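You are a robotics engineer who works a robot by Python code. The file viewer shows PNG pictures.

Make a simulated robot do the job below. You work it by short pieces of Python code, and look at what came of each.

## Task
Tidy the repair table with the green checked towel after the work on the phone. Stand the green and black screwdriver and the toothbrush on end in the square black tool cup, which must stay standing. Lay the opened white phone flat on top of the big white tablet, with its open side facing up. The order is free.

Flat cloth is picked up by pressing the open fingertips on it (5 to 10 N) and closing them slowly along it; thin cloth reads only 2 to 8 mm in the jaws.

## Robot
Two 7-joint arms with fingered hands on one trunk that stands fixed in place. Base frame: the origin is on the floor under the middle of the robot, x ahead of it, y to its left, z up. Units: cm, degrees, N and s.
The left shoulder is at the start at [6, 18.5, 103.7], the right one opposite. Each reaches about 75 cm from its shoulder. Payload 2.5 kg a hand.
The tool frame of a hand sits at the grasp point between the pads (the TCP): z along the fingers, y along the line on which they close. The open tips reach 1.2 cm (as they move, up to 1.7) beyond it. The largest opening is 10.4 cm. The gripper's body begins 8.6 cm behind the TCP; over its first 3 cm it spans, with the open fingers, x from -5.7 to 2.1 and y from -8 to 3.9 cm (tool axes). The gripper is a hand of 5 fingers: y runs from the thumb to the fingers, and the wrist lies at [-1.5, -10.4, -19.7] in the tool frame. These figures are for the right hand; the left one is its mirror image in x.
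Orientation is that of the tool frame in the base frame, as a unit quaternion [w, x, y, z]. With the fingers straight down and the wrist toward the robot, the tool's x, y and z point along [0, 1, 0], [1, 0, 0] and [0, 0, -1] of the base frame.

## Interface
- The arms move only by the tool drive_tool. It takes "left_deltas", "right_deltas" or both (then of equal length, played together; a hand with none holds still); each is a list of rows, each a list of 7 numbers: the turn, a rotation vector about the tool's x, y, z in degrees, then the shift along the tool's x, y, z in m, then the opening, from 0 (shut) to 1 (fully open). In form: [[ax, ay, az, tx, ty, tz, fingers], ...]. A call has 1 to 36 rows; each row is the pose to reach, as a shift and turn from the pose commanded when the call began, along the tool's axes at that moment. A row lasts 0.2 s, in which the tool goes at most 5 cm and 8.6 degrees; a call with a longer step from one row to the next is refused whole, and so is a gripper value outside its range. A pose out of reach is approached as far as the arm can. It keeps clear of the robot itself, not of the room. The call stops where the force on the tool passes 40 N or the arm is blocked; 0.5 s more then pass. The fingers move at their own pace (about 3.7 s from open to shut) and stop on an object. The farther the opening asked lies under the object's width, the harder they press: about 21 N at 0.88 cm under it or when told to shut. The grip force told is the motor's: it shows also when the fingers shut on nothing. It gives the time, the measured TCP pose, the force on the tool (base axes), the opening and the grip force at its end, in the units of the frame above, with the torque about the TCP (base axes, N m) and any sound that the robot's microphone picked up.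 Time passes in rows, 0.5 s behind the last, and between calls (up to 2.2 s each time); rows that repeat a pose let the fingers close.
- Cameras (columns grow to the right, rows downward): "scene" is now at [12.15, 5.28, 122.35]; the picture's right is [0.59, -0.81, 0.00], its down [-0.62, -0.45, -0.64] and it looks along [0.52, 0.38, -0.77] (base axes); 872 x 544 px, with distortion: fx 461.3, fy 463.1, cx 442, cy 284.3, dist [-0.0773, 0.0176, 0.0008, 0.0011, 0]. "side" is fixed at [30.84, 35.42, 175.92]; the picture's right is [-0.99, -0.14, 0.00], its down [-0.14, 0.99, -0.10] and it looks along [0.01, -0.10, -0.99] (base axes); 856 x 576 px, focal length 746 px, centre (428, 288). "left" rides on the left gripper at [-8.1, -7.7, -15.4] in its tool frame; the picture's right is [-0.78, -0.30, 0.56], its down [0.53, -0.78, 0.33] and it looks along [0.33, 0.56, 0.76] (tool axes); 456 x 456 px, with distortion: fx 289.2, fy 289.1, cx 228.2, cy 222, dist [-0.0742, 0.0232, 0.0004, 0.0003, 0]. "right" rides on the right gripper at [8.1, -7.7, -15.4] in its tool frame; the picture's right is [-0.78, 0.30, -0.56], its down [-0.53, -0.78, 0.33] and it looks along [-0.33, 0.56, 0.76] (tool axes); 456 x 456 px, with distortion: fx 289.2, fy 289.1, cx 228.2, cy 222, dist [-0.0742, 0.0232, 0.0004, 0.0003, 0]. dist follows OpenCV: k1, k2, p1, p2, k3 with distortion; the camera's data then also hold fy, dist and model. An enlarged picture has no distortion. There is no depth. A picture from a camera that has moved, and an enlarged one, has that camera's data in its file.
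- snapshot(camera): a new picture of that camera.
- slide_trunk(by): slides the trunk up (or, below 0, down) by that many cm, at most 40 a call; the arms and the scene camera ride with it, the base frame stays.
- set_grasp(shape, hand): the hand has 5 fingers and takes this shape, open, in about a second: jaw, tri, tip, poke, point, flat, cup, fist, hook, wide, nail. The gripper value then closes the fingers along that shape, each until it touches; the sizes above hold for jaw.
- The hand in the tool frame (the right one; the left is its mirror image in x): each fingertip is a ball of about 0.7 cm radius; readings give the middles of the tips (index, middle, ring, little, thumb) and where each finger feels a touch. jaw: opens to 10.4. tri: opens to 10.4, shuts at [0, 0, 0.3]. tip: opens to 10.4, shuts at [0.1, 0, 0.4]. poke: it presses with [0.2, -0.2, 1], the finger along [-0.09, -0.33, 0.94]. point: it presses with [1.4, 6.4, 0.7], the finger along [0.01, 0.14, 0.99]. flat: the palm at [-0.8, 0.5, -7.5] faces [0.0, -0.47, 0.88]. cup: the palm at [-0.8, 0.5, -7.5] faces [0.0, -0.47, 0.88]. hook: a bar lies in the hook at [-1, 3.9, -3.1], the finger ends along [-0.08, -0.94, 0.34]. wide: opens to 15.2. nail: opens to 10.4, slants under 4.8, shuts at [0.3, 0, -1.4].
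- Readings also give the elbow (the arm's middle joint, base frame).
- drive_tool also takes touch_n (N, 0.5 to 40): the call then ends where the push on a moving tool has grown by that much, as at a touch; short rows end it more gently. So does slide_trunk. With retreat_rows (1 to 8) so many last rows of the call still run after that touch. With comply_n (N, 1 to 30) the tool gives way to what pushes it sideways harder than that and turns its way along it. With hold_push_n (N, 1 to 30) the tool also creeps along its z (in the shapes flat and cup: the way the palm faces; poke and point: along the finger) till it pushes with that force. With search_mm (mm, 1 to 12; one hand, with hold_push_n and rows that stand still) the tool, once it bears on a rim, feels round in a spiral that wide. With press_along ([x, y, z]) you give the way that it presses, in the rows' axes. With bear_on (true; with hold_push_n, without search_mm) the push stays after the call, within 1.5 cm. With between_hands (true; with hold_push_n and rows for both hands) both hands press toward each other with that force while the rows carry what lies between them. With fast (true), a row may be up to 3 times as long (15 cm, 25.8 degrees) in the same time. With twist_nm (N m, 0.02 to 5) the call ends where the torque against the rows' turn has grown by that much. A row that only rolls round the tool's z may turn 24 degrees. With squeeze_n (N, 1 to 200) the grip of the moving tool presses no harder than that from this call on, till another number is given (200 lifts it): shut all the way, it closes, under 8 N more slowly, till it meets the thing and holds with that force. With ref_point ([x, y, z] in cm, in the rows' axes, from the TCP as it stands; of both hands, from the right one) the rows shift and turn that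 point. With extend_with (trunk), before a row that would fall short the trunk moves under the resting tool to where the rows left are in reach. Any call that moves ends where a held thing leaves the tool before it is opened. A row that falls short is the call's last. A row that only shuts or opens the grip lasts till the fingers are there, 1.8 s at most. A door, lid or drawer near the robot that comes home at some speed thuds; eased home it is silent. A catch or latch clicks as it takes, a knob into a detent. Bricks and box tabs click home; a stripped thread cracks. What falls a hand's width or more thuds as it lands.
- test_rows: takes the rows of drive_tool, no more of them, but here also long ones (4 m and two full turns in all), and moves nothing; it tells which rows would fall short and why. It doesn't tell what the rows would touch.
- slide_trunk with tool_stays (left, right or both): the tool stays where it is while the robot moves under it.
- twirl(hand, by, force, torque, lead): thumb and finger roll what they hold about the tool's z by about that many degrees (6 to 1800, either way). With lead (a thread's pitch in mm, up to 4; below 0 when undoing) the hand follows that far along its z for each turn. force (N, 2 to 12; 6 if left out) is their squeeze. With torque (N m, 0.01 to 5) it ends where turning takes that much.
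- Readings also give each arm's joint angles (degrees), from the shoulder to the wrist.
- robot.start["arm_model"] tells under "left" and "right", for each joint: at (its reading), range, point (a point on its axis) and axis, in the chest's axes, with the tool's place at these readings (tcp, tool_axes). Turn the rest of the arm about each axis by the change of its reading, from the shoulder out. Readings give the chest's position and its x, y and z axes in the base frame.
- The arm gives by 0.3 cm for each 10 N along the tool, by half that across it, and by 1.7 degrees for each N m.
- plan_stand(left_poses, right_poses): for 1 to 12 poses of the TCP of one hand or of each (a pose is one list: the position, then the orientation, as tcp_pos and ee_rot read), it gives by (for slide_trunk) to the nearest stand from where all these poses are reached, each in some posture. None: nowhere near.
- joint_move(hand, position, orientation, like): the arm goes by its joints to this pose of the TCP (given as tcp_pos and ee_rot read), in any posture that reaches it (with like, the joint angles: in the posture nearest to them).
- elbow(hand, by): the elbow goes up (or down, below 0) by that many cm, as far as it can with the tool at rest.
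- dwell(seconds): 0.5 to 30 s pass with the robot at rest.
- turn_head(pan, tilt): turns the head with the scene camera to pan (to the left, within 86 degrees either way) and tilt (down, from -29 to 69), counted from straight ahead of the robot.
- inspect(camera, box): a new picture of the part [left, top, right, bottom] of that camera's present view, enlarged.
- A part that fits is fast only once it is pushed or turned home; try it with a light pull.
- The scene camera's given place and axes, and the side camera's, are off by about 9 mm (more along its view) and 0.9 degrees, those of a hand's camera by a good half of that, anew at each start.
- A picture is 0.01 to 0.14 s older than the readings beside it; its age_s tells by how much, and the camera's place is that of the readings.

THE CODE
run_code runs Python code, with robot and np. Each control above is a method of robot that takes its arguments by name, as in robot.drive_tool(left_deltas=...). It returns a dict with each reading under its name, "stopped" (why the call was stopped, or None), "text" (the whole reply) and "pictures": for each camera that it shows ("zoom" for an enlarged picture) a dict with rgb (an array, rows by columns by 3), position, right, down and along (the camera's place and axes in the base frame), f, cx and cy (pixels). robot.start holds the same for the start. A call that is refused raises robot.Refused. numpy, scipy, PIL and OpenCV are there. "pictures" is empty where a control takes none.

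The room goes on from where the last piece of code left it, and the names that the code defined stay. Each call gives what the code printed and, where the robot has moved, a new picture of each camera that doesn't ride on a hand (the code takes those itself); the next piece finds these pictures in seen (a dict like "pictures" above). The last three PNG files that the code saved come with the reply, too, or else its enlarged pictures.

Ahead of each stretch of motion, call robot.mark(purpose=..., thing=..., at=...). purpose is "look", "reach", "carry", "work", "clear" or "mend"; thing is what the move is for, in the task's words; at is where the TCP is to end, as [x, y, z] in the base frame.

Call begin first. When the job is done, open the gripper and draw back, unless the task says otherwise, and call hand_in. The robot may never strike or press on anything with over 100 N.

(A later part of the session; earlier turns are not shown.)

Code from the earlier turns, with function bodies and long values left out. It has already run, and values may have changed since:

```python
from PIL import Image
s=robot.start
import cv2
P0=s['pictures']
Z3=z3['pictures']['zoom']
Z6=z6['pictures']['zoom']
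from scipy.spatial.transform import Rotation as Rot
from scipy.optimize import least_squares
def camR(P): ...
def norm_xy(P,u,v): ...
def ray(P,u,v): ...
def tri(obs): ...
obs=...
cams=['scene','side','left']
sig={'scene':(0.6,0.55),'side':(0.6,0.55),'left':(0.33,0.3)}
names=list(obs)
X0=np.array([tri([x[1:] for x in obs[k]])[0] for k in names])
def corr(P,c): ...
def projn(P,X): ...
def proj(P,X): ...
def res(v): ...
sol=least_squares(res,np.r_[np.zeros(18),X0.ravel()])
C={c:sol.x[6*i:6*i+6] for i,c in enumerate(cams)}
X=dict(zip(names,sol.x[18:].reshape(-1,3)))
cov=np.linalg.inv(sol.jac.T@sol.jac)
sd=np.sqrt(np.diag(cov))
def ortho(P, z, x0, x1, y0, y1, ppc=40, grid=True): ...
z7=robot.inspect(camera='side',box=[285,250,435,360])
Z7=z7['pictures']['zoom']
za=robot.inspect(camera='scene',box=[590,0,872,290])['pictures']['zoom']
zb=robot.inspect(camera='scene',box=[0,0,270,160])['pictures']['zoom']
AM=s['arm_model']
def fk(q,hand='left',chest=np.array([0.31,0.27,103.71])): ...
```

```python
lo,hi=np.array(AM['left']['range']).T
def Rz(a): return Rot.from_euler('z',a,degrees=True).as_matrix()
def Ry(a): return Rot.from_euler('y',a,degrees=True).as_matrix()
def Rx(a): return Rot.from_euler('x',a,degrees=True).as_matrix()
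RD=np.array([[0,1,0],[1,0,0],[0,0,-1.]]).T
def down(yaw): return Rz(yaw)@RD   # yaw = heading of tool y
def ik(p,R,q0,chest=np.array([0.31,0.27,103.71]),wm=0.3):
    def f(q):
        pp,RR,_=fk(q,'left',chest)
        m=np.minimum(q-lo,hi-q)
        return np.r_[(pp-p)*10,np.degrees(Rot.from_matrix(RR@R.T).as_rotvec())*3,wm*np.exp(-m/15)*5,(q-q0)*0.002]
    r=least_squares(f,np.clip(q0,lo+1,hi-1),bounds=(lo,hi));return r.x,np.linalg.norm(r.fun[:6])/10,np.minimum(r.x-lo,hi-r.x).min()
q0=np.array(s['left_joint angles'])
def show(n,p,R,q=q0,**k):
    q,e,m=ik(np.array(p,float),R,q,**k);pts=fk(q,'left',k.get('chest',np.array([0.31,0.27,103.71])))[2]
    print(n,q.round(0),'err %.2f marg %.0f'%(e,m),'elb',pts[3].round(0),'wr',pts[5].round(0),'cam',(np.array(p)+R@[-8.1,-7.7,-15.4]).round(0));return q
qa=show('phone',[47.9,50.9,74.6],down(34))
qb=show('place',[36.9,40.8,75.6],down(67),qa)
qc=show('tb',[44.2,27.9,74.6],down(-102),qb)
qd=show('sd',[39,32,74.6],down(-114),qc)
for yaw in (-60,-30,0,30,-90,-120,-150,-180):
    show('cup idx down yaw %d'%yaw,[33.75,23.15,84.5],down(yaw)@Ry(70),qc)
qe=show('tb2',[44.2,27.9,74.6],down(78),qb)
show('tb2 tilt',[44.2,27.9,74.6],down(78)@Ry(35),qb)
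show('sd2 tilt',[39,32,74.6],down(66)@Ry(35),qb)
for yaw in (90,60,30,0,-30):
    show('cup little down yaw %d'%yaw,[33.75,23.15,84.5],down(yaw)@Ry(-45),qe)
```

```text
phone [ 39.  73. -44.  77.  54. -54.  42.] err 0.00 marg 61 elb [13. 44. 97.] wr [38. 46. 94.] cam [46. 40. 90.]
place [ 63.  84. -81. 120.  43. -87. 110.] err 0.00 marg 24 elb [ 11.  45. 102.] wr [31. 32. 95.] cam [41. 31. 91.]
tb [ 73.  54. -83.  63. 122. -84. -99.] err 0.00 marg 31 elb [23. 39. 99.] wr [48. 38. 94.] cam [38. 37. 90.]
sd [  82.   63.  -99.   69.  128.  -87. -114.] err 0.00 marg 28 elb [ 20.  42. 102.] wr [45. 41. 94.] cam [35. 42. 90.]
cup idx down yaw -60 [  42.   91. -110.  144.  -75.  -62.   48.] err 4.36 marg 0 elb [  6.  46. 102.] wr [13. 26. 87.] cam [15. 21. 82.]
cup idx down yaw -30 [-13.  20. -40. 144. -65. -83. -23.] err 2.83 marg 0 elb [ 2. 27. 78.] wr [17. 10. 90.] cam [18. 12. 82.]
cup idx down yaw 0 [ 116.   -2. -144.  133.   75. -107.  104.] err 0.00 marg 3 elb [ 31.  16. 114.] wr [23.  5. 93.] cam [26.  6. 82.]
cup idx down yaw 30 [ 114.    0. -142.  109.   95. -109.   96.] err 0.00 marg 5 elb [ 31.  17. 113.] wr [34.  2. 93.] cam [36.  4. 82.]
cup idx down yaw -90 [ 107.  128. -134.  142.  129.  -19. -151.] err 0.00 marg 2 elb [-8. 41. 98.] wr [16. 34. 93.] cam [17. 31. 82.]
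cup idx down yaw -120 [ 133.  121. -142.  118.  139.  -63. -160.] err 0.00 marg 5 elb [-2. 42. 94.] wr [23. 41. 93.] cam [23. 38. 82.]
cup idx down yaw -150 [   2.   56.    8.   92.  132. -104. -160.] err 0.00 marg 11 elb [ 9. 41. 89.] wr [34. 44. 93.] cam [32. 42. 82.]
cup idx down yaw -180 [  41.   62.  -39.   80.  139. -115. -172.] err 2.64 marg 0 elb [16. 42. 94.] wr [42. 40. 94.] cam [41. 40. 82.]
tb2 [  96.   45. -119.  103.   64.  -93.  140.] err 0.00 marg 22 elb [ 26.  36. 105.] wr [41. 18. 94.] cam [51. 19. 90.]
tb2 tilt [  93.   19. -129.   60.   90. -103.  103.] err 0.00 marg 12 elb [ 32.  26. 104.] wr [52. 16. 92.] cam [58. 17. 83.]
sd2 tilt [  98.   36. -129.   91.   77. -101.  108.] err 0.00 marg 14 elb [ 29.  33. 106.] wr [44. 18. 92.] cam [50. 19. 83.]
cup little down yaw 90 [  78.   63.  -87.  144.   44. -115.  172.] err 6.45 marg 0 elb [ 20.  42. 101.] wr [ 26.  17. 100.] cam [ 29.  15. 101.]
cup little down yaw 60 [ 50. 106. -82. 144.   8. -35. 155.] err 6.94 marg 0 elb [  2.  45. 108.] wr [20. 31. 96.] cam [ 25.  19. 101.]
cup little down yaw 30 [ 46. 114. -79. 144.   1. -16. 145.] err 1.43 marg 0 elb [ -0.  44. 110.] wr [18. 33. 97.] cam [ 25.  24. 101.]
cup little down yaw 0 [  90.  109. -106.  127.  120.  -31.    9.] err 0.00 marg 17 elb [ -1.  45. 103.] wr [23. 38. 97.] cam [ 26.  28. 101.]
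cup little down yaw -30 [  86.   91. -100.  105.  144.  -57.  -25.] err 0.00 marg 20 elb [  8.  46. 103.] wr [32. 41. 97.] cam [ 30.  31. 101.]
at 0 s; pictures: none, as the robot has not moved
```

```python
from scipy.interpolate import PchipInterpolator,CubicSpline
from scipy.spatial.transform import Slerp,RotationSpline
def q2R(q): return Rot.from_quat([q[1],q[2],q[3],q[0]]).as_matrix()
def R2q(R): q=Rot.from_matrix(R).as_quat();return [q[3],q[0],q[1],q[2]]
S={'p':np.array(s['left_tcp_pos']),'R':q2R(s['left_ee_rot']),'g':1.0,'last':s}
def sm(t): t=np.clip(t,0,1);return t*t*(3-2*t)
def bez(pts,t):
    pts=[np.array(p,float) for p in pts]
    while len(pts)>1: pts=[a*(1-t)+b*t for a,b in zip(pts,pts[1:])]
    return pts[0]
def path(ctrl,R=None,g=None,n=12,rw=(0,1),gw=(0,1),st=None):
    st=st or (S['p'],S['R'],S['g'])
    R=st[1] if R is None else R;g=st[2] if g is None else g
    rv=Rot.from_matrix(st[1].T@R).as_rotvec();out=[]
    for i in range(1,n+1):
        t=i/n
        out.append((bez([st[0]]+list(ctrl),sm(t)),st[1]@Rot.from_rotvec(rv*sm((t-rw[0])/(rw[1]-rw[0]))).as_matrix(),st[2]+(g-st[2])*float(np.clip((t-gw[0])/(gw[1]-gw[0]),0,1))))
    return out
def rows(ps):
    return [[*map(float,np.degrees(Rot.from_matrix(S['R'].T@R).as_rotvec())),*map(float,S['R'].T@(p-S['p'])/100),float(np.clip(g,0,1))] for p,R,g in ps]
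def steps(ps):
    a=[(S['p'],S['R'],0)]+ps
    return max(np.linalg.norm(x[0]-y[0]) for x,y in zip(a,a[1:])),max(np.degrees(Rot.from_matrix(x[1].T@y[1]).magnitude()) for x,y in zip(a,a[1:]))
def brief(r):
    print('\n'.join(l for l in r['text'].split('\n') if not l.startswith(('right_','chest axes','head pan'))))
def go(ps,sync=False,**k):
    r=robot.drive_tool(left_deltas=rows(ps),**k);S['last']=r
    S['p'],S['R'],S['g']=ps[-1]
    mp,mR=np.array(r['left_tcp_pos']),q2R(r['left_ee_rot'])
    brief(r);print('stopped',r['stopped'],'| off',mp-S['p'],np.degrees(Rot.from_matrix(S['R'].T@mR).as_rotvec()))
    if r['stopped'] or sync: S['p']=mp
    if r['stopped'] and np.degrees(Rot.from_matrix(S['R'].T@mR).magnitude())>1.5: S['R']=mR
    return r
ps=path([[42,47.5,102],[47.9,50.9,90],[47.9,50.9,79.5]],down(36),0.85,n=16,rw=(0,.85))
print(steps(ps));print(robot.test_rows(left_deltas=rows(ps))['text'])
robot.mark(purpose='reach',thing='opened white phone',at=[47.9,50.9,74.7])
r=robot.set_grasp(shape='tri',hand='left');brief(r)
r=go(ps)
L1=robot.snapshot(camera='left')['pictures']['left'];r1=r
Image.fromarray(L1['rgb']).resize((912,912),Image.LANCZOS).save('l.png')
```

```text
(np.float64(3.8587726628989842), np.float64(3.955743017822322))
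every row is in reach
left fingertips at the last pose, as now bent (base frame): [[52.9, 53.7, 79.4], [51.9, 55.1, 79.3], [51.0, 56.6, 79.7], [49.9, 57.6, 81.6], [43.0, 47.3, 79.4]]
time: 0.9
left_tcp_pos: [25.65, 38.09, 107.63]
left_ee_rot: [0.0, 0.707, 0.707, -0.001]
left_wrist_force: [-0.5, 0.3, -0.8]
left_ft_torque: [0.0, -0.04, 0.0]
left_gripper_width: 10.19
left_grip_force: 0.1
left_shape: tri
left_fingertips: [[-0.83, 5.77, 0.4], [0.91, 5.83, 0.44], [2.5, -0.79, -5.02], [3.57, -0.98, -5.67], [0.08, -5.89, 0.19]]
left_joint angles: [65.8, 115.4, -16.3, 111.6, 116.0, -94.9, 12.8]
left_elbow: [-3.46, 42.84, 110.24]
trunk travel left (down, up): [-59.2, 25.8]
chest position: [0.31, 0.27, 103.71]
time: 5.4
left_tcp_pos: [47.81, 50.83, 79.67]
left_ee_rot: [0.001, 0.455, 0.89, 0.001]
left_wrist_force: [-0.1, -1.0, 0.4]
left_ft_torque: [0.0, 0.01, 0.03]
left_gripper_width: 8.88
left_grip_force: 0.1
left_shape: tri
left_fingertips: [[-0.88, 5.18, 0.41], [0.87, 5.07, 0.37], [2.53, -0.69, -5.5], [3.73, -0.78, -6.19], [0.0, -5.25, 0.24]]
left_joint angles: [-43.8, 113.6, 14.7, 81.8, 78.4, -35.9, 57.8]
left_elbow: [15.0, 42.7, 110.78]
left joints allow a turn about the tool's z of: [10.0, -70.0]
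trunk travel left (down, up): [-59.2, 25.8]
chest position: [0.33, 0.23, 103.76]
stopped None | off [-0.09 -0.07  0.17] [-0.15 -0.05  0.16]
at 5 s; pictures: scene, side, l.png
```

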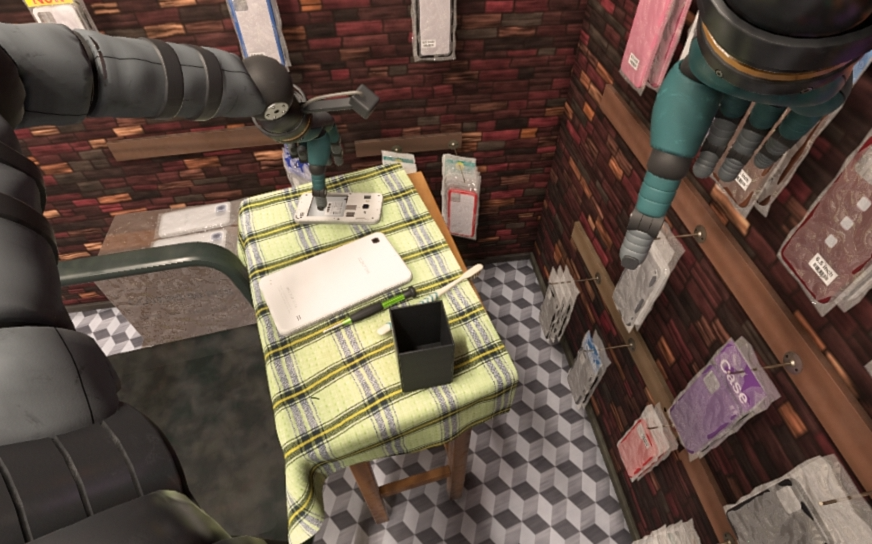

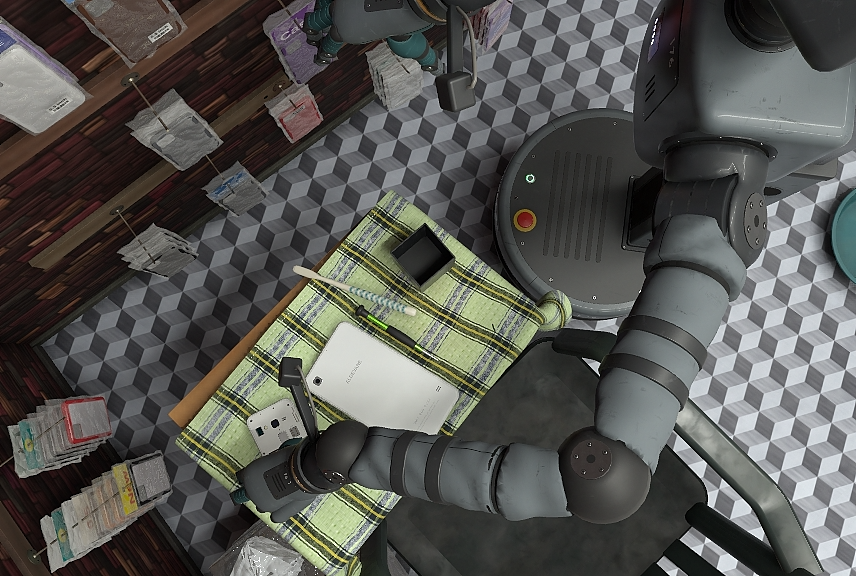

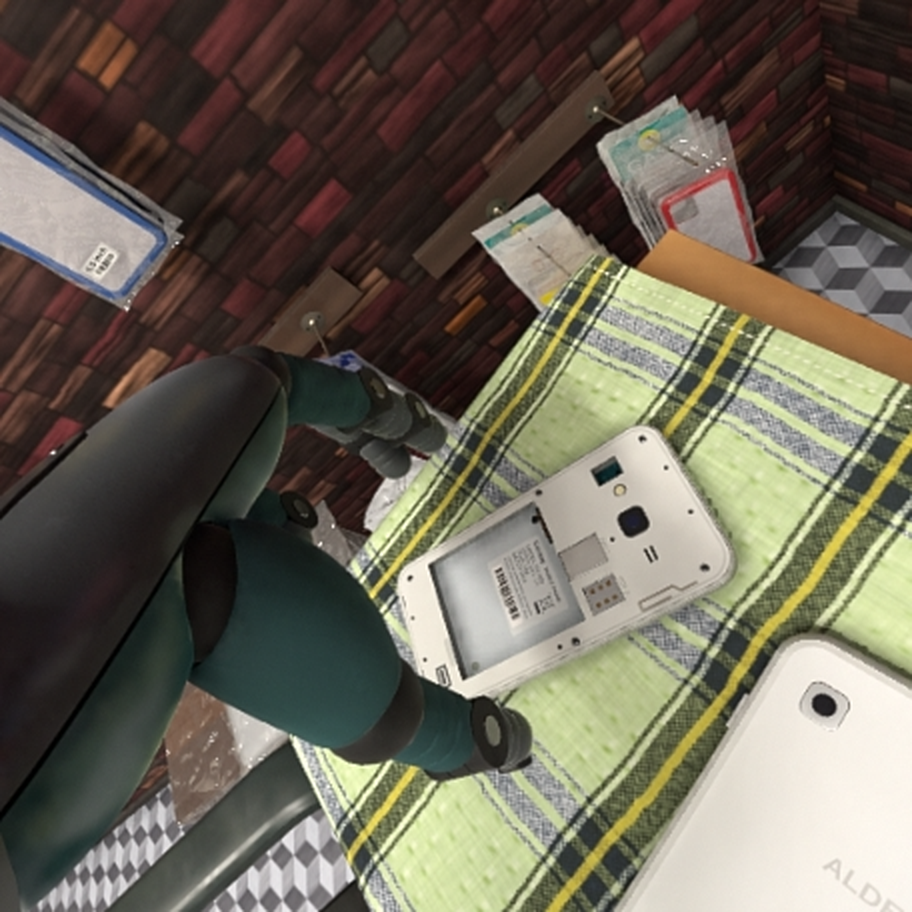

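```python
for k,uv in {'ph1':(642,437),'ph2':(705,567),'ph3':(411,578),'phcam':(633,521),'tabcam':(825,705)}.items():
    obs[k].append(('left',L1,uv[0]/2,uv[1]/2))
extra=[]
def bundle():
    global names,C,X,PC
    names=list(obs)
    X0=np.array([tri([x[1:] for x in obs[k]])[0] for k in names])
    keys=sorted({tuple(P['position']) for k in names for c,P,u,v in obs[k] if c=='left'})
    nk=len(keys)
    def un(v): return {c:v[6*i:6*i+6] for i,c in enumerate(cams)},dict(zip(keys,v[18:18+6*nk].reshape(-1,6))),dict(zip(names,v[18+6*nk:].reshape(-1,3)))
    def res(v):
        C,PC,X=un(v);r=[]
        for c in cams: r+=list(C[c][:3]/sig[c][0]/np.array([1,1,1.5]))+list(C[c][3:]/sig[c][1])
        for k in keys: r+=list(PC[k][:3]/0.05)+list(PC[k][3:]/0.1)
        cache={}
        for k in names:
            w=3 if k.startswith('tb') or k.startswith('sdg') else 1.2
            for c,P,u,vv in obs[k]:
                if id(P) not in cache: cache[id(P)]=corr(P,C[c]+(PC[tuple(P['position'])] if c=='left' else 0))
                r+=list((proj(cache[id(P)],X[k])-[u,vv])/w*(2 if c=='left' else 1))
        for g in (['cupA','cupB','cupC','cupD'],['ph1','ph2','ph3','ph4'],['tabdot','tabmic','tabspk']):
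            z=np.array([X[k][2] for k in g]);r+=list((z-z.mean())/0.03)
        for f in extra: r.append(f(X))
        return np.array(r)
    sol=least_squares(res,np.r_[np.zeros(18+6*nk),X0.ravel()])
    C,PC,X=un(sol.x);print(sol.cost,C)
    sd=np.sqrt(np.diag(np.linalg.inv(sol.jac.T@sol.jac)))[18+6*nk:]
    for i,k in enumerate(names): print(k,X[k],sd[3*i:3+3*i])
bundle()
Image.fromarray(ortho(corr(L1,C['left']),X['ph1'][2],38,58,40,60,45)).save('o1.png')
```

```text
12.619005656367145 {'scene': array([ 0.5 , -0.49,  0.38, -0.12,  0.35, -0.24]), 'side': array([-0.23,  0.14,  0.44, -0.36, -0.39,  0.1 ]), 'left': array([ 0.02, -0.14,  0.1 ,  0.54,  0.09, -0.  ])}
cupA [33.9  27.08 82.24] [0.23 0.24 0.38]
cupB [38.22 23.26 82.23] [0.24 0.26 0.38]
cupC [34.34 18.85 82.24] [0.24 0.27 0.38]
cupD [30.01 22.68 82.26] [0.23 0.25 0.38]
sdtip [30.32 35.81 74.31] [0.22 0.23 0.4 ]
sdgreen2 [32.66 34.75 74.34] [0.23 0.25 0.46]
sdgreen1 [37.79 32.43 74.54] [0.25 0.25 0.45]
sdgreen0 [40.6  31.11 74.49] [0.26 0.25 0.46]
tbhead [51.66 26.   73.98] [0.31 0.28 0.46]
tbend [34.17 29.94 74.86] [0.24 0.25 0.45]
tabcam [45.97 40.73 74.79] [0.23 0.23 0.38]
phcam [50.8  47.09 74.61] [0.23 0.23 0.4 ]
ph1 [54.04 47.2  74.58] [0.24 0.23 0.39]
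ph2 [49.45 44.45 74.58] [0.23 0.23 0.39]
ph3 [47.25 56.82 74.57] [0.22 0.22 0.39]
ph4 [43.05 53.49 74.57] [0.21 0.22 0.39]
tabdot [31.73 47.28 74.72] [0.2  0.22 0.39]
tabmic [45.43 36.51 74.72] [0.24 0.24 0.39]
tabspk [29.85 39.54 74.72] [0.21 0.23 0.39]
at 5 s; pictures: o1.png
```

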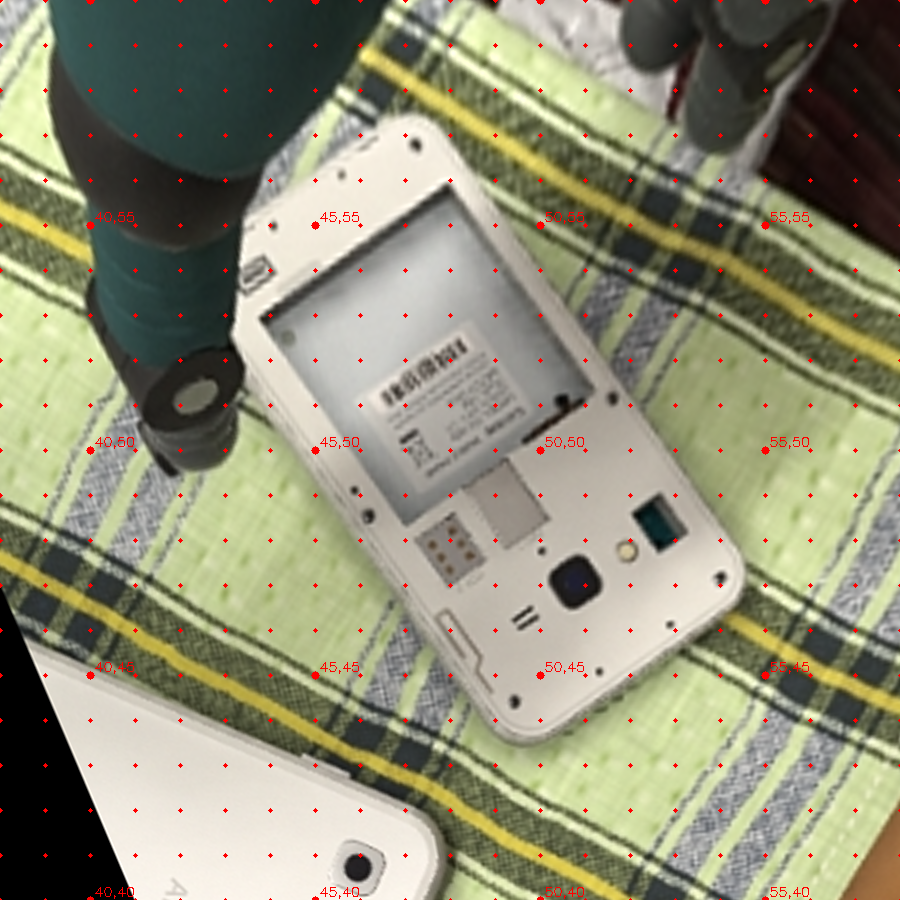

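```python
R=down(35.5)
zs=[79.0,78.5,78.0,77.5,77.0,76.5,76.0,75.6,75.3,75.1,74.9,74.7,74.5,74.3,74.1,73.9]
ps=[(np.r_[np.array([47.9,50.9])+sm((i+1)/7)*np.array([0.5,-0.35]),z],R,0.85) for i,z in enumerate(zs)]
r=go(ps,touch_n=3)
L2=robot.snapshot(camera='left')['pictures']['left']
Image.fromarray(L2['rgb']).resize((912,912),Image.LANCZOS).save('l.png')
```

```text
time: 9.9
left_tcp_pos: [48.36, 50.44, 74.26]
left_ee_rot: [0.001, 0.456, 0.89, 0.002]
left_wrist_force: [1.0, -1.1, 0.9]
left_ft_torque: [0.04, -0.06, -0.04]
left_gripper_width: 8.86
left_grip_force: 0.1
left_shape: tri
left_fingertips: [[-0.88, 5.18, 0.41], [0.87, 5.07, 0.37], [2.53, -0.69, -5.5], [3.73, -0.78, -6.19], [0.0, -5.25, 0.24]]
left_joint angles: [-58.0, 117.2, 17.2, 78.4, 71.9, -27.2, 69.3]
left_elbow: [18.08, 42.7, 108.92]
left joints allow a turn about the tool's z of: [10.0, -40.0]
trunk travel left (down, up): [-59.2, 25.8]
chest position: [0.33, 0.21, 103.76]
stopped in row 16 (left hand): the force on the tool changed by as much as was asked; the commanded pose now lies on the row's line, as far along as the tool got
stopped stopped in row 16 (left hand): the force on the tool changed by as much as was asked; the commanded pose now lies on the row's line, as far along as the tool got | off [-0.04 -0.11  0.36] [-0.26  0.   -0.24]
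at 10 s; pictures: scene, side, l.png
```

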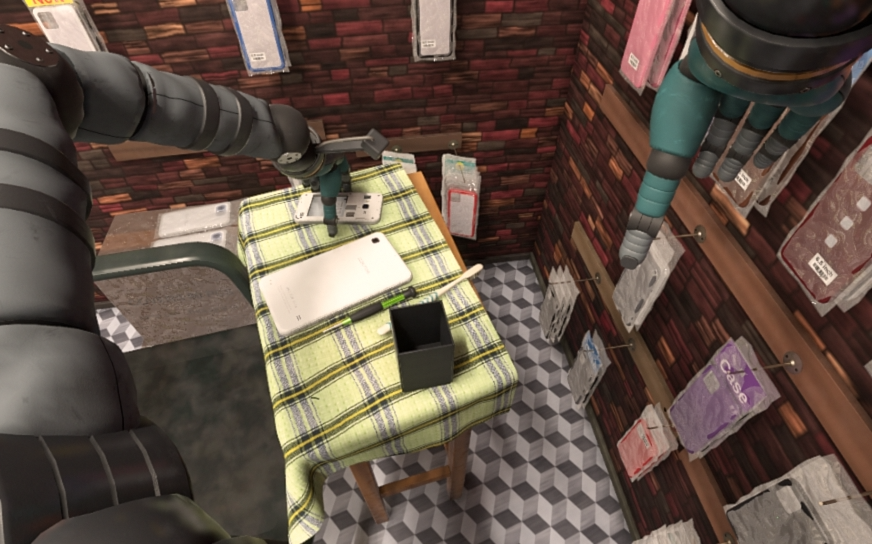

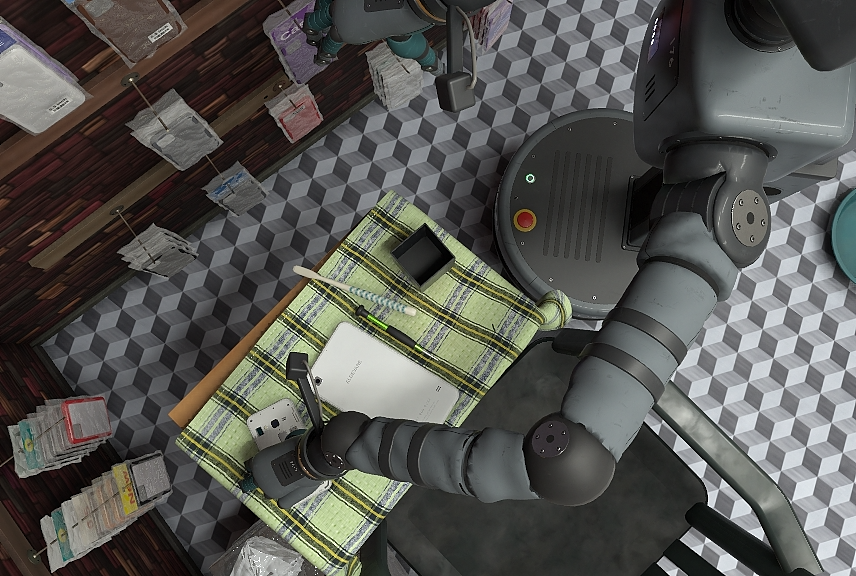

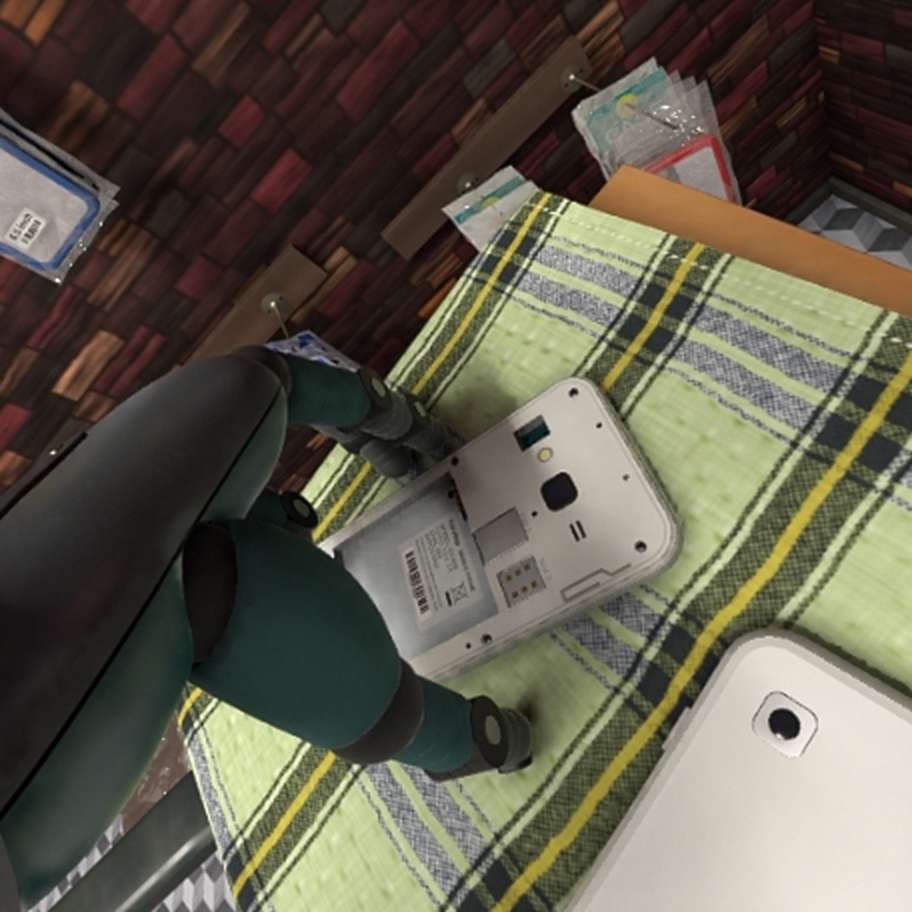

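```python
r=go([(S['p'],S['R'],g) for g in (0.7,0.55,0.55,0.55)],squeeze_n=12)
L3=robot.snapshot(camera='left')['pictures']['left']
Image.fromarray(L3['rgb']).resize((912,912),Image.LANCZOS).save('l.png')
for k,uv in {'ph1':(574,393),'ph2':(641,546),'phcam':(560,491),'tabcam':(785,724)}.items():
    obs[k].append(('left',L2,uv[0]/2,uv[1]/2))
bundle()
zz=robot.inspect(camera='scene',box=[280,170,400,250])['pictures']['zoom'];Image.fromarray(zz['rgb']).save('z.png')
```

```text
time: 12.3
left_tcp_pos: [48.35, 50.44, 74.27]
left_ee_rot: [0.001, 0.455, 0.89, 0.002]
left_wrist_force: [0.2, 0.3, 1.6]
left_mean force: [0.3, 0.25, 0.81]
left_ft_torque: [0.02, -0.01, 0.03]
left_gripper_width: 6.34
left_grip_force: 12.3
left_shape: tri
left_fingertips: [[-0.92, 4.02, 0.36], [0.74, 4.13, 0.44], [2.43, -0.72, -6.34], [3.59, -0.78, -6.78], [0.08, -3.89, 0.31]]
left_touch: [[-0.9, 3.52, 0.39], [0.88, 3.68, 0.42], -, -, [-0.05, -3.25, 0.31]]
left_joint angles: [-57.9, 117.2, 17.2, 78.4, 72.1, -27.2, 69.1]
left_elbow: [18.08, 42.7, 108.92]
left joints allow a turn about the tool's z of: [10.0, -40.0]
trunk travel left (down, up): [-59.2, 25.8]
chest position: [0.33, 0.22, 103.76]
stopped None | off [-0.01  0.    0.01] [-0.26  0.   -0.34]
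13.78478810884806 {'scene': array([ 0.57, -0.45,  0.33, -0.19,  0.37, -0.25]), 'side': array([-0.24,  0.12,  0.36, -0.33, -0.38,  0.1 ]), 'left': array([ 0.05, -0.16,  0.11,  0.53,  0.17, -0.02])}
cupA [33.91 27.   82.12] [0.22 0.24 0.37]
cupB [38.24 23.16 82.11] [0.23 0.25 0.37]
cupC [34.36 18.75 82.11] [0.24 0.26 0.37]
cupD [30.02 22.58 82.14] [0.23 0.24 0.37]
sdtip [30.32 35.74 74.16] [0.21 0.23 0.38]
sdgreen2 [32.67 34.67 74.18] [0.23 0.24 0.44]
sdgreen1 [37.81 32.35 74.39] [0.24 0.24 0.44]
sdgreen0 [40.63 31.03 74.34] [0.25 0.25 0.44]
tbhead [51.71 25.89 73.82] [0.3  0.27 0.45]
tbend [34.18 29.85 74.71] [0.24 0.24 0.44]
tabcam [46.   40.66 74.63] [0.22 0.23 0.36]
phcam [50.87 47.05 74.4 ] [0.22 0.23 0.38]
ph1 [54.1  47.15 74.39] [0.23 0.23 0.37]
ph2 [49.51 44.4  74.39] [0.22 0.23 0.37]
ph3 [47.29 56.8  74.39] [0.21 0.22 0.37]
ph4 [43.09 53.46 74.39] [0.21 0.22 0.37]
tabdot [31.74 47.24 74.56] [0.2  0.22 0.37]
tabmic [45.47 36.43 74.55] [0.23 0.23 0.37]
tabspk [29.85 39.48 74.56] [0.2  0.22 0.37]
at 12 s; pictures: scene, side, l.png, z.png
```

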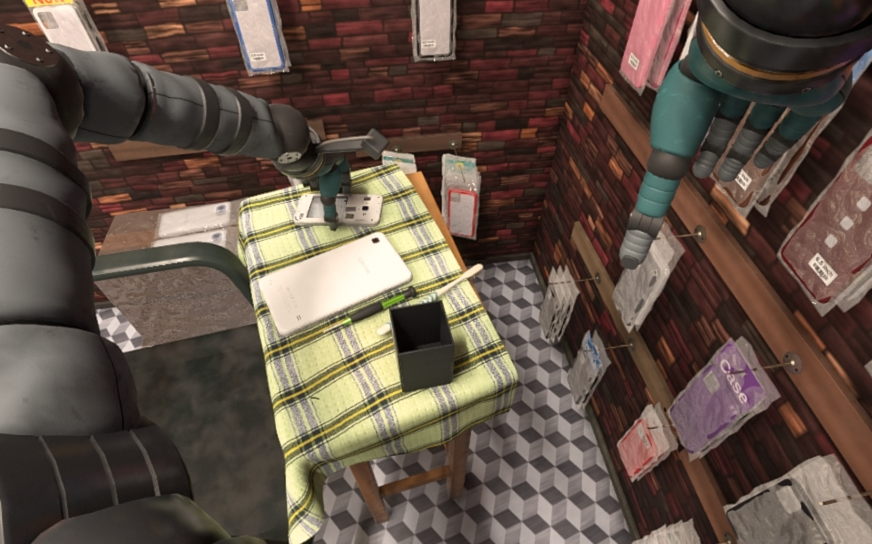

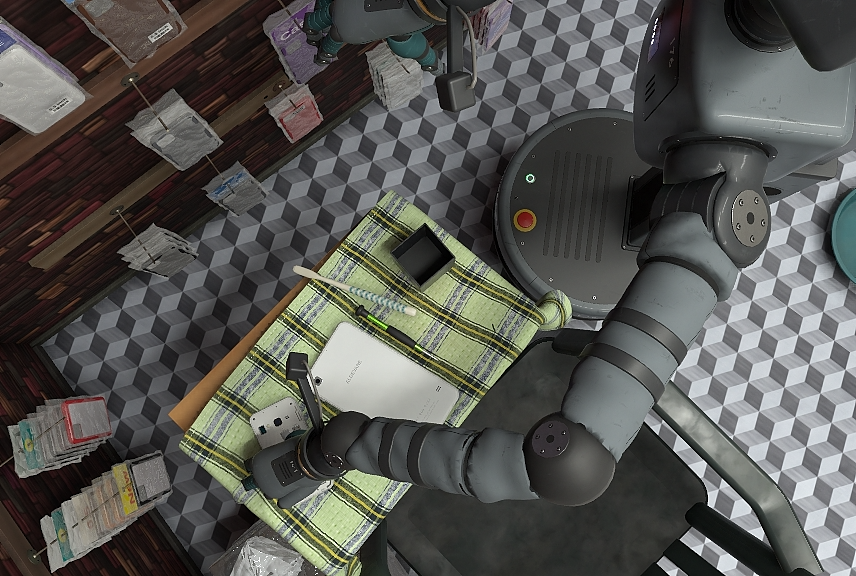

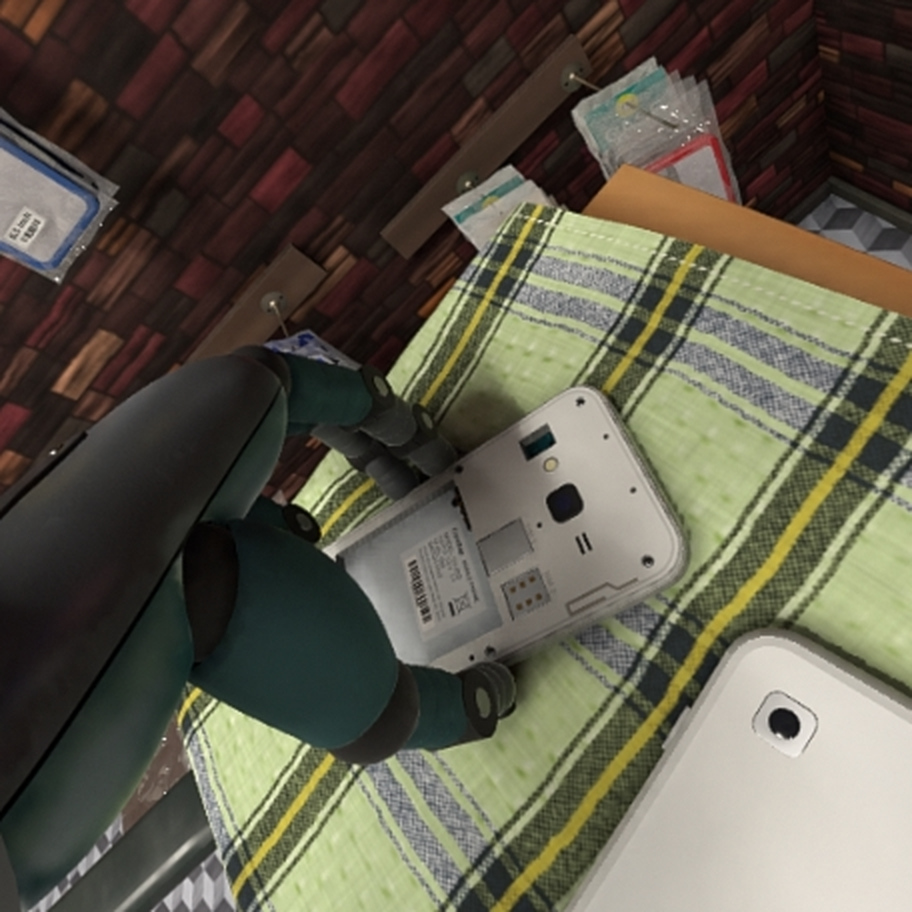

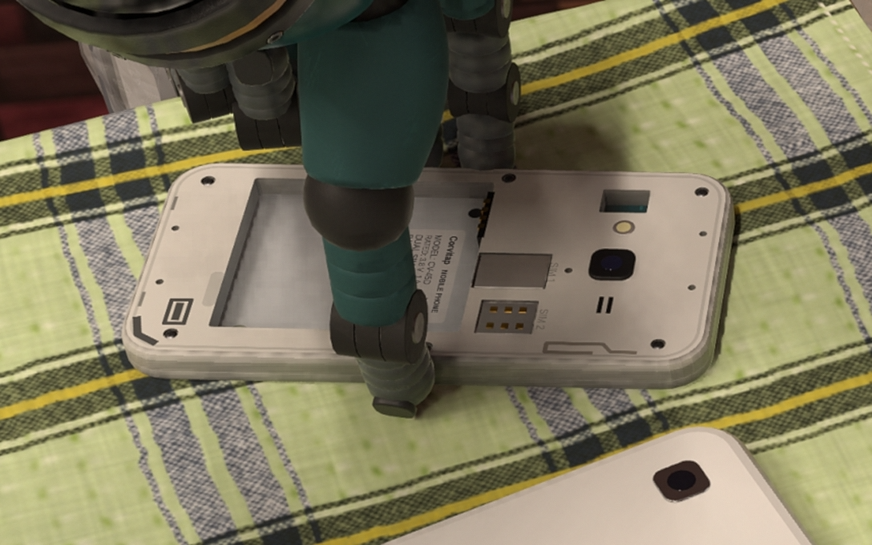

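```python
robot.mark(purpose='carry',thing='opened white phone',at=[37.2,40.6,75.3])
r=go(path([S['p']+[-0.1,-0.1,3.0]],n=6))
L4=robot.snapshot(camera='left')['pictures']['left']
Image.fromarray(L4['rgb']).resize((912,912),Image.LANCZOS).save('l.png')
zz=robot.inspect(camera='scene',box=[250,150,450,280])['pictures']['zoom'];Image.fromarray(zz['rgb']).save('z.png')
Z8=robot.inspect(camera='side',box=[290,290,470,460])['pictures']['zoom']
Image.fromarray(ortho(corr(Z8,C['side']),74.5,25,53,26,52,35)).save('o1.png')
```

```text
time: 13.8
left_tcp_pos: [48.26, 50.33, 77.29]
left_ee_rot: [0.0, 0.459, 0.888, 0.002]
left_wrist_force: [0.7, -0.5, -0.3]
left_ft_torque: [0.02, 0.03, 0.03]
left_gripper_width: 6.34
left_grip_force: 12.1
left_shape: tri
left_fingertips: [[-0.92, 4.02, 0.36], [0.74, 4.13, 0.44], [2.53, -0.52, -6.48], [3.69, -0.62, -6.95], [0.08, -3.89, 0.31]]
left_touch: [[-0.85, 3.47, 0.43], [0.82, 3.55, 0.4], -, -, [-0.01, -3.23, 0.48]]
left_joint angles: [-49.6, 115.1, 15.7, 81.1, 75.8, -32.0, 62.5]
left_elbow: [16.28, 42.32, 109.82]
left joints allow a turn about the tool's z of: [10.0, -60.0]
trunk travel left (down, up): [-59.2, 25.8]
chest position: [0.35, 0.24, 103.76]
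stopped None | off [ 0.   -0.01  0.03] [-0.2   0.1   0.17]
at 14 s; pictures: scene, side, l.png, z.png, o1.png
```

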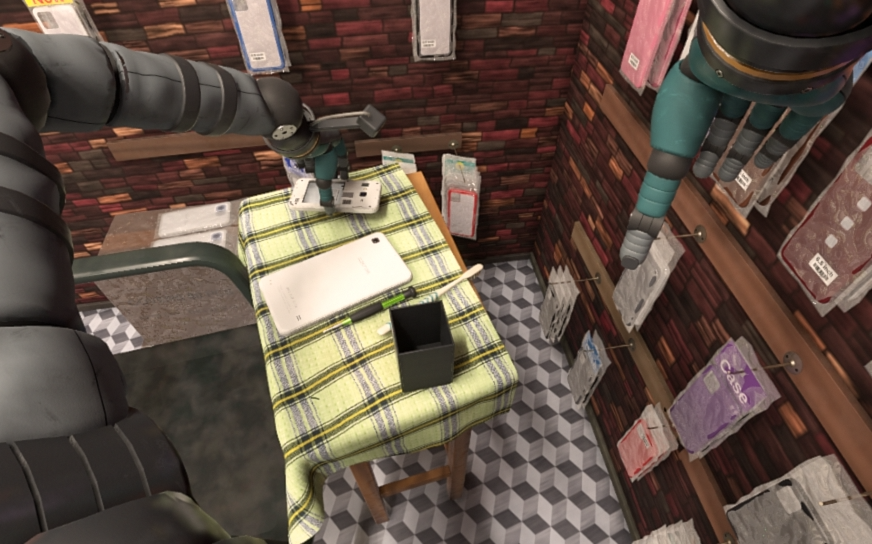

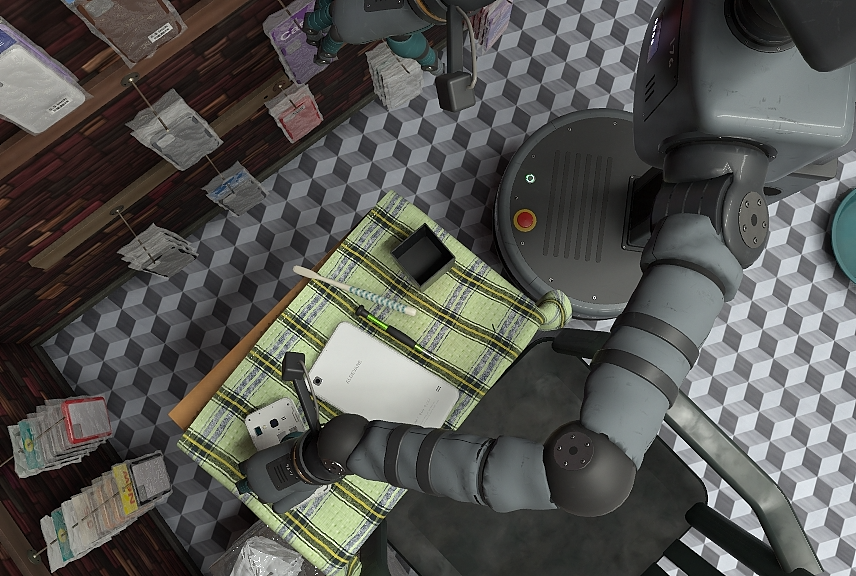

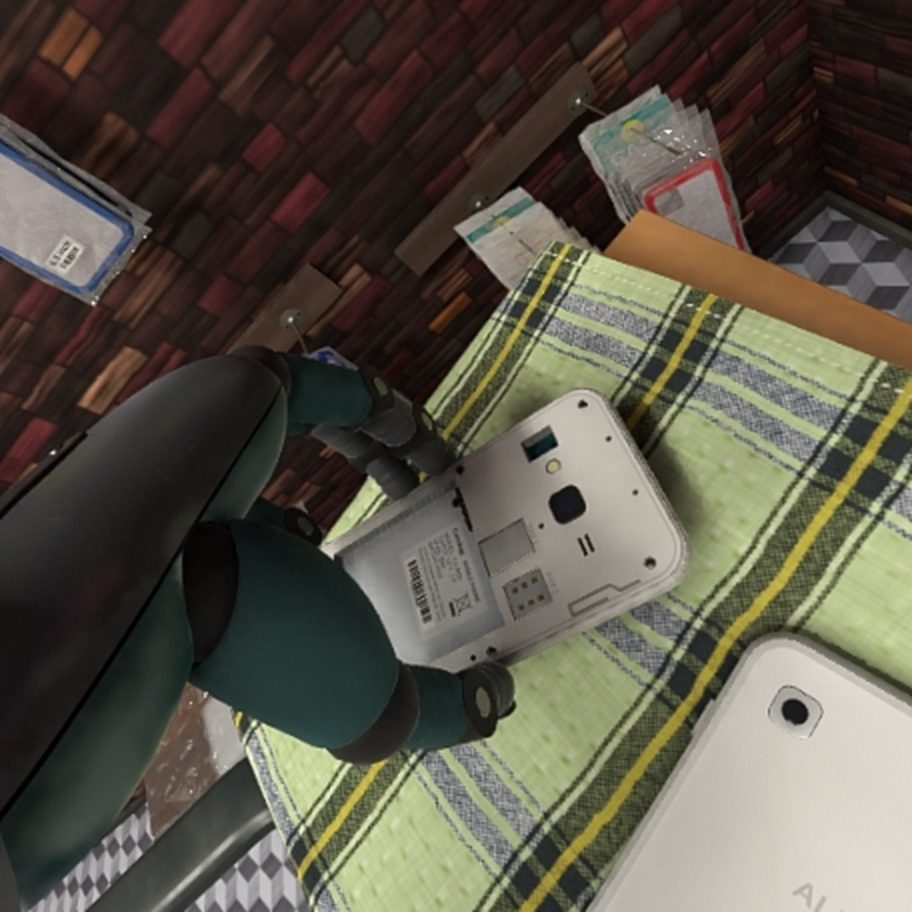

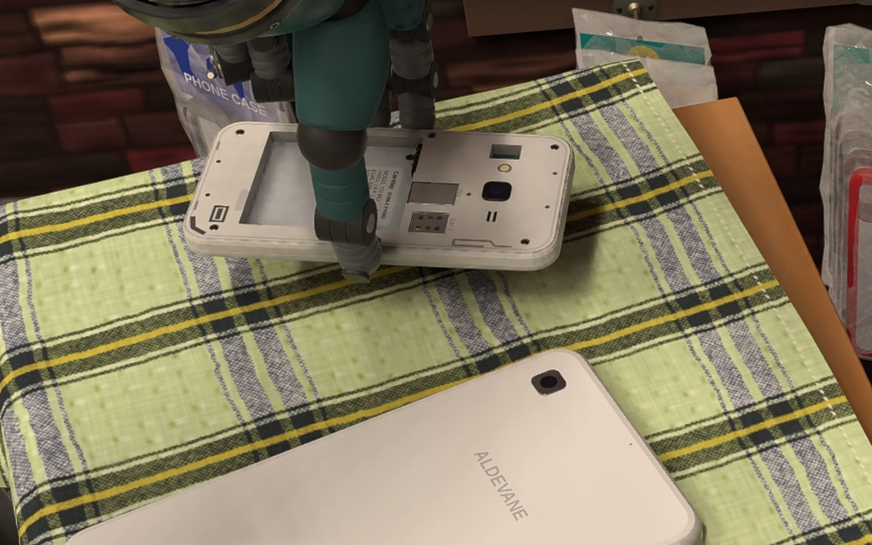

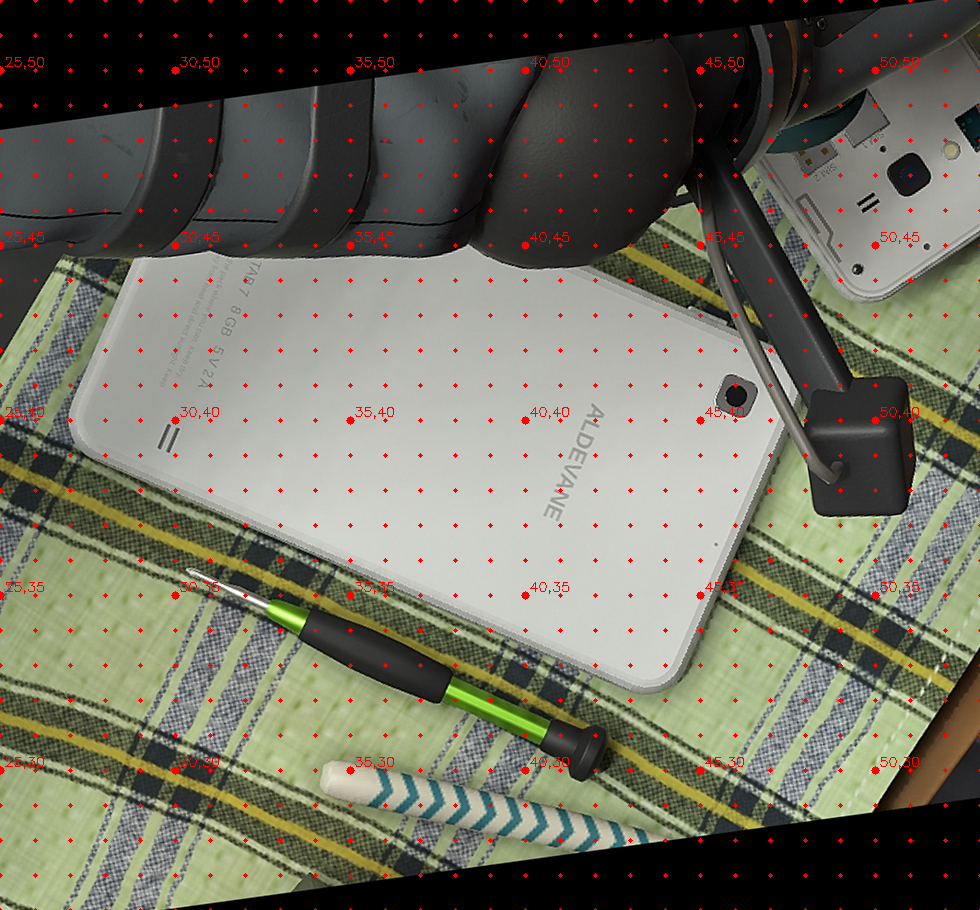

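```python
ps=path([[46,48.2,79.5],[37.37,40.5,80],[37.37,40.5,76.3]],down(69),n=11,rw=(0,.85))
t=robot.test_rows(left_deltas=rows(ps))['text'];print(steps(ps),t)
assert t.startswith('every row')
r=go(ps)
assert not r['stopped']
ps=[(np.array([37.37,40.5,z]),down(69),S['g']) for z in np.arange(76.1,74.7,-0.15)]
r=go(ps,touch_n=3)
L5=robot.snapshot(camera='left')['pictures']['left']
Image.fromarray(L5['rgb']).resize((912,912),Image.LANCZOS).save('l.png')
zz=robot.inspect(camera='scene',box=[240,210,440,350])['pictures']['zoom'];Image.fromarray(zz['rgb']).save('z.png')
```

```text
(np.float64(2.6643782912467806), np.float64(5.346309022674468)) every row is in reach
left fingertips at the last pose, as now bent (base frame): [[39.6, 43.9, 75.9], [38.1, 44.6, 75.9], [34.8, 40.9, 82.8], [33.7, 41.2, 83.3], [35.9, 36.8, 76.0]]
time: 16.5
left_tcp_pos: [37.19, 40.49, 76.3]
left_ee_rot: [-0.001, 0.184, 0.983, 0.0]
left_wrist_force: [-0.7, 0.9, -1.0]
left_ft_torque: [-0.01, 0.0, -0.02]
left_gripper_width: 6.37
left_grip_force: 12.7
left_shape: tri
left_fingertips: [[-0.92, 4.02, 0.36], [0.74, 4.13, 0.44], [2.53, -0.52, -6.48], [3.69, -0.62, -6.95], [0.08, -3.89, 0.31]]
left_touch: [[-0.87, 3.54, 0.42], [0.84, 3.6, 0.39], -, -, [0.04, -3.36, 0.48]]
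left_joint angles: [-40.4, 112.9, 12.2, 120.2, 54.2, -73.1, 126.0]
left_elbow: [14.72, 43.1, 110.74]
left joints allow a turn about the tool's z of: [180.0, -110.0]
trunk travel left (down, up): [-59.2, 25.8]
chest position: [0.31, 0.2, 103.76]
stopped None | off [-0.18 -0.01  0.  ] [0.02 0.11 0.2 ]
time: 18.8
left_tcp_pos: [37.35, 40.51, 75.29]
left_ee_rot: [-0.001, 0.184, 0.983, 0.001]
left_wrist_force: [0.4, 0.0, 0.5]
left_ft_torque: [0.04, -0.01, -0.03]
left_gripper_width: 6.35
left_grip_force: 12.0
left_shape: tri
left_fingertips: [[-0.92, 4.02, 0.36], [0.81, 3.96, 0.48], [2.53, -0.52, -6.48], [3.69, -0.62, -6.95], [0.08, -3.89, 0.31]]
left_touch: [[-0.91, 3.55, 0.34], [0.88, 3.61, 0.48], -, -, [0.05, -3.51, 0.43]]
left_joint angles: [-43.8, 113.7, 13.0, 119.5, 52.8, -71.8, 128.0]
left_elbow: [15.1, 42.94, 110.0]
left joints allow a turn about the tool's z of: [170.0, -100.0]
trunk travel left (down, up): [-59.2, 25.8]
chest position: [0.31, 0.19, 103.76]
stopped in row 9 (left hand): the force on the tool changed by as much as was asked; the commanded pose now lies on the row's line, as far along as the tool got
stopped stopped in row 9 (left hand): the force on the tool changed by as much as was asked; the commanded pose now lies on the row's line, as far along as the tool got | off [-0.02  0.01  0.54] [-0.09  0.13  0.2 ]
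at 19 s; pictures: scene, side, l.png, z.png
```

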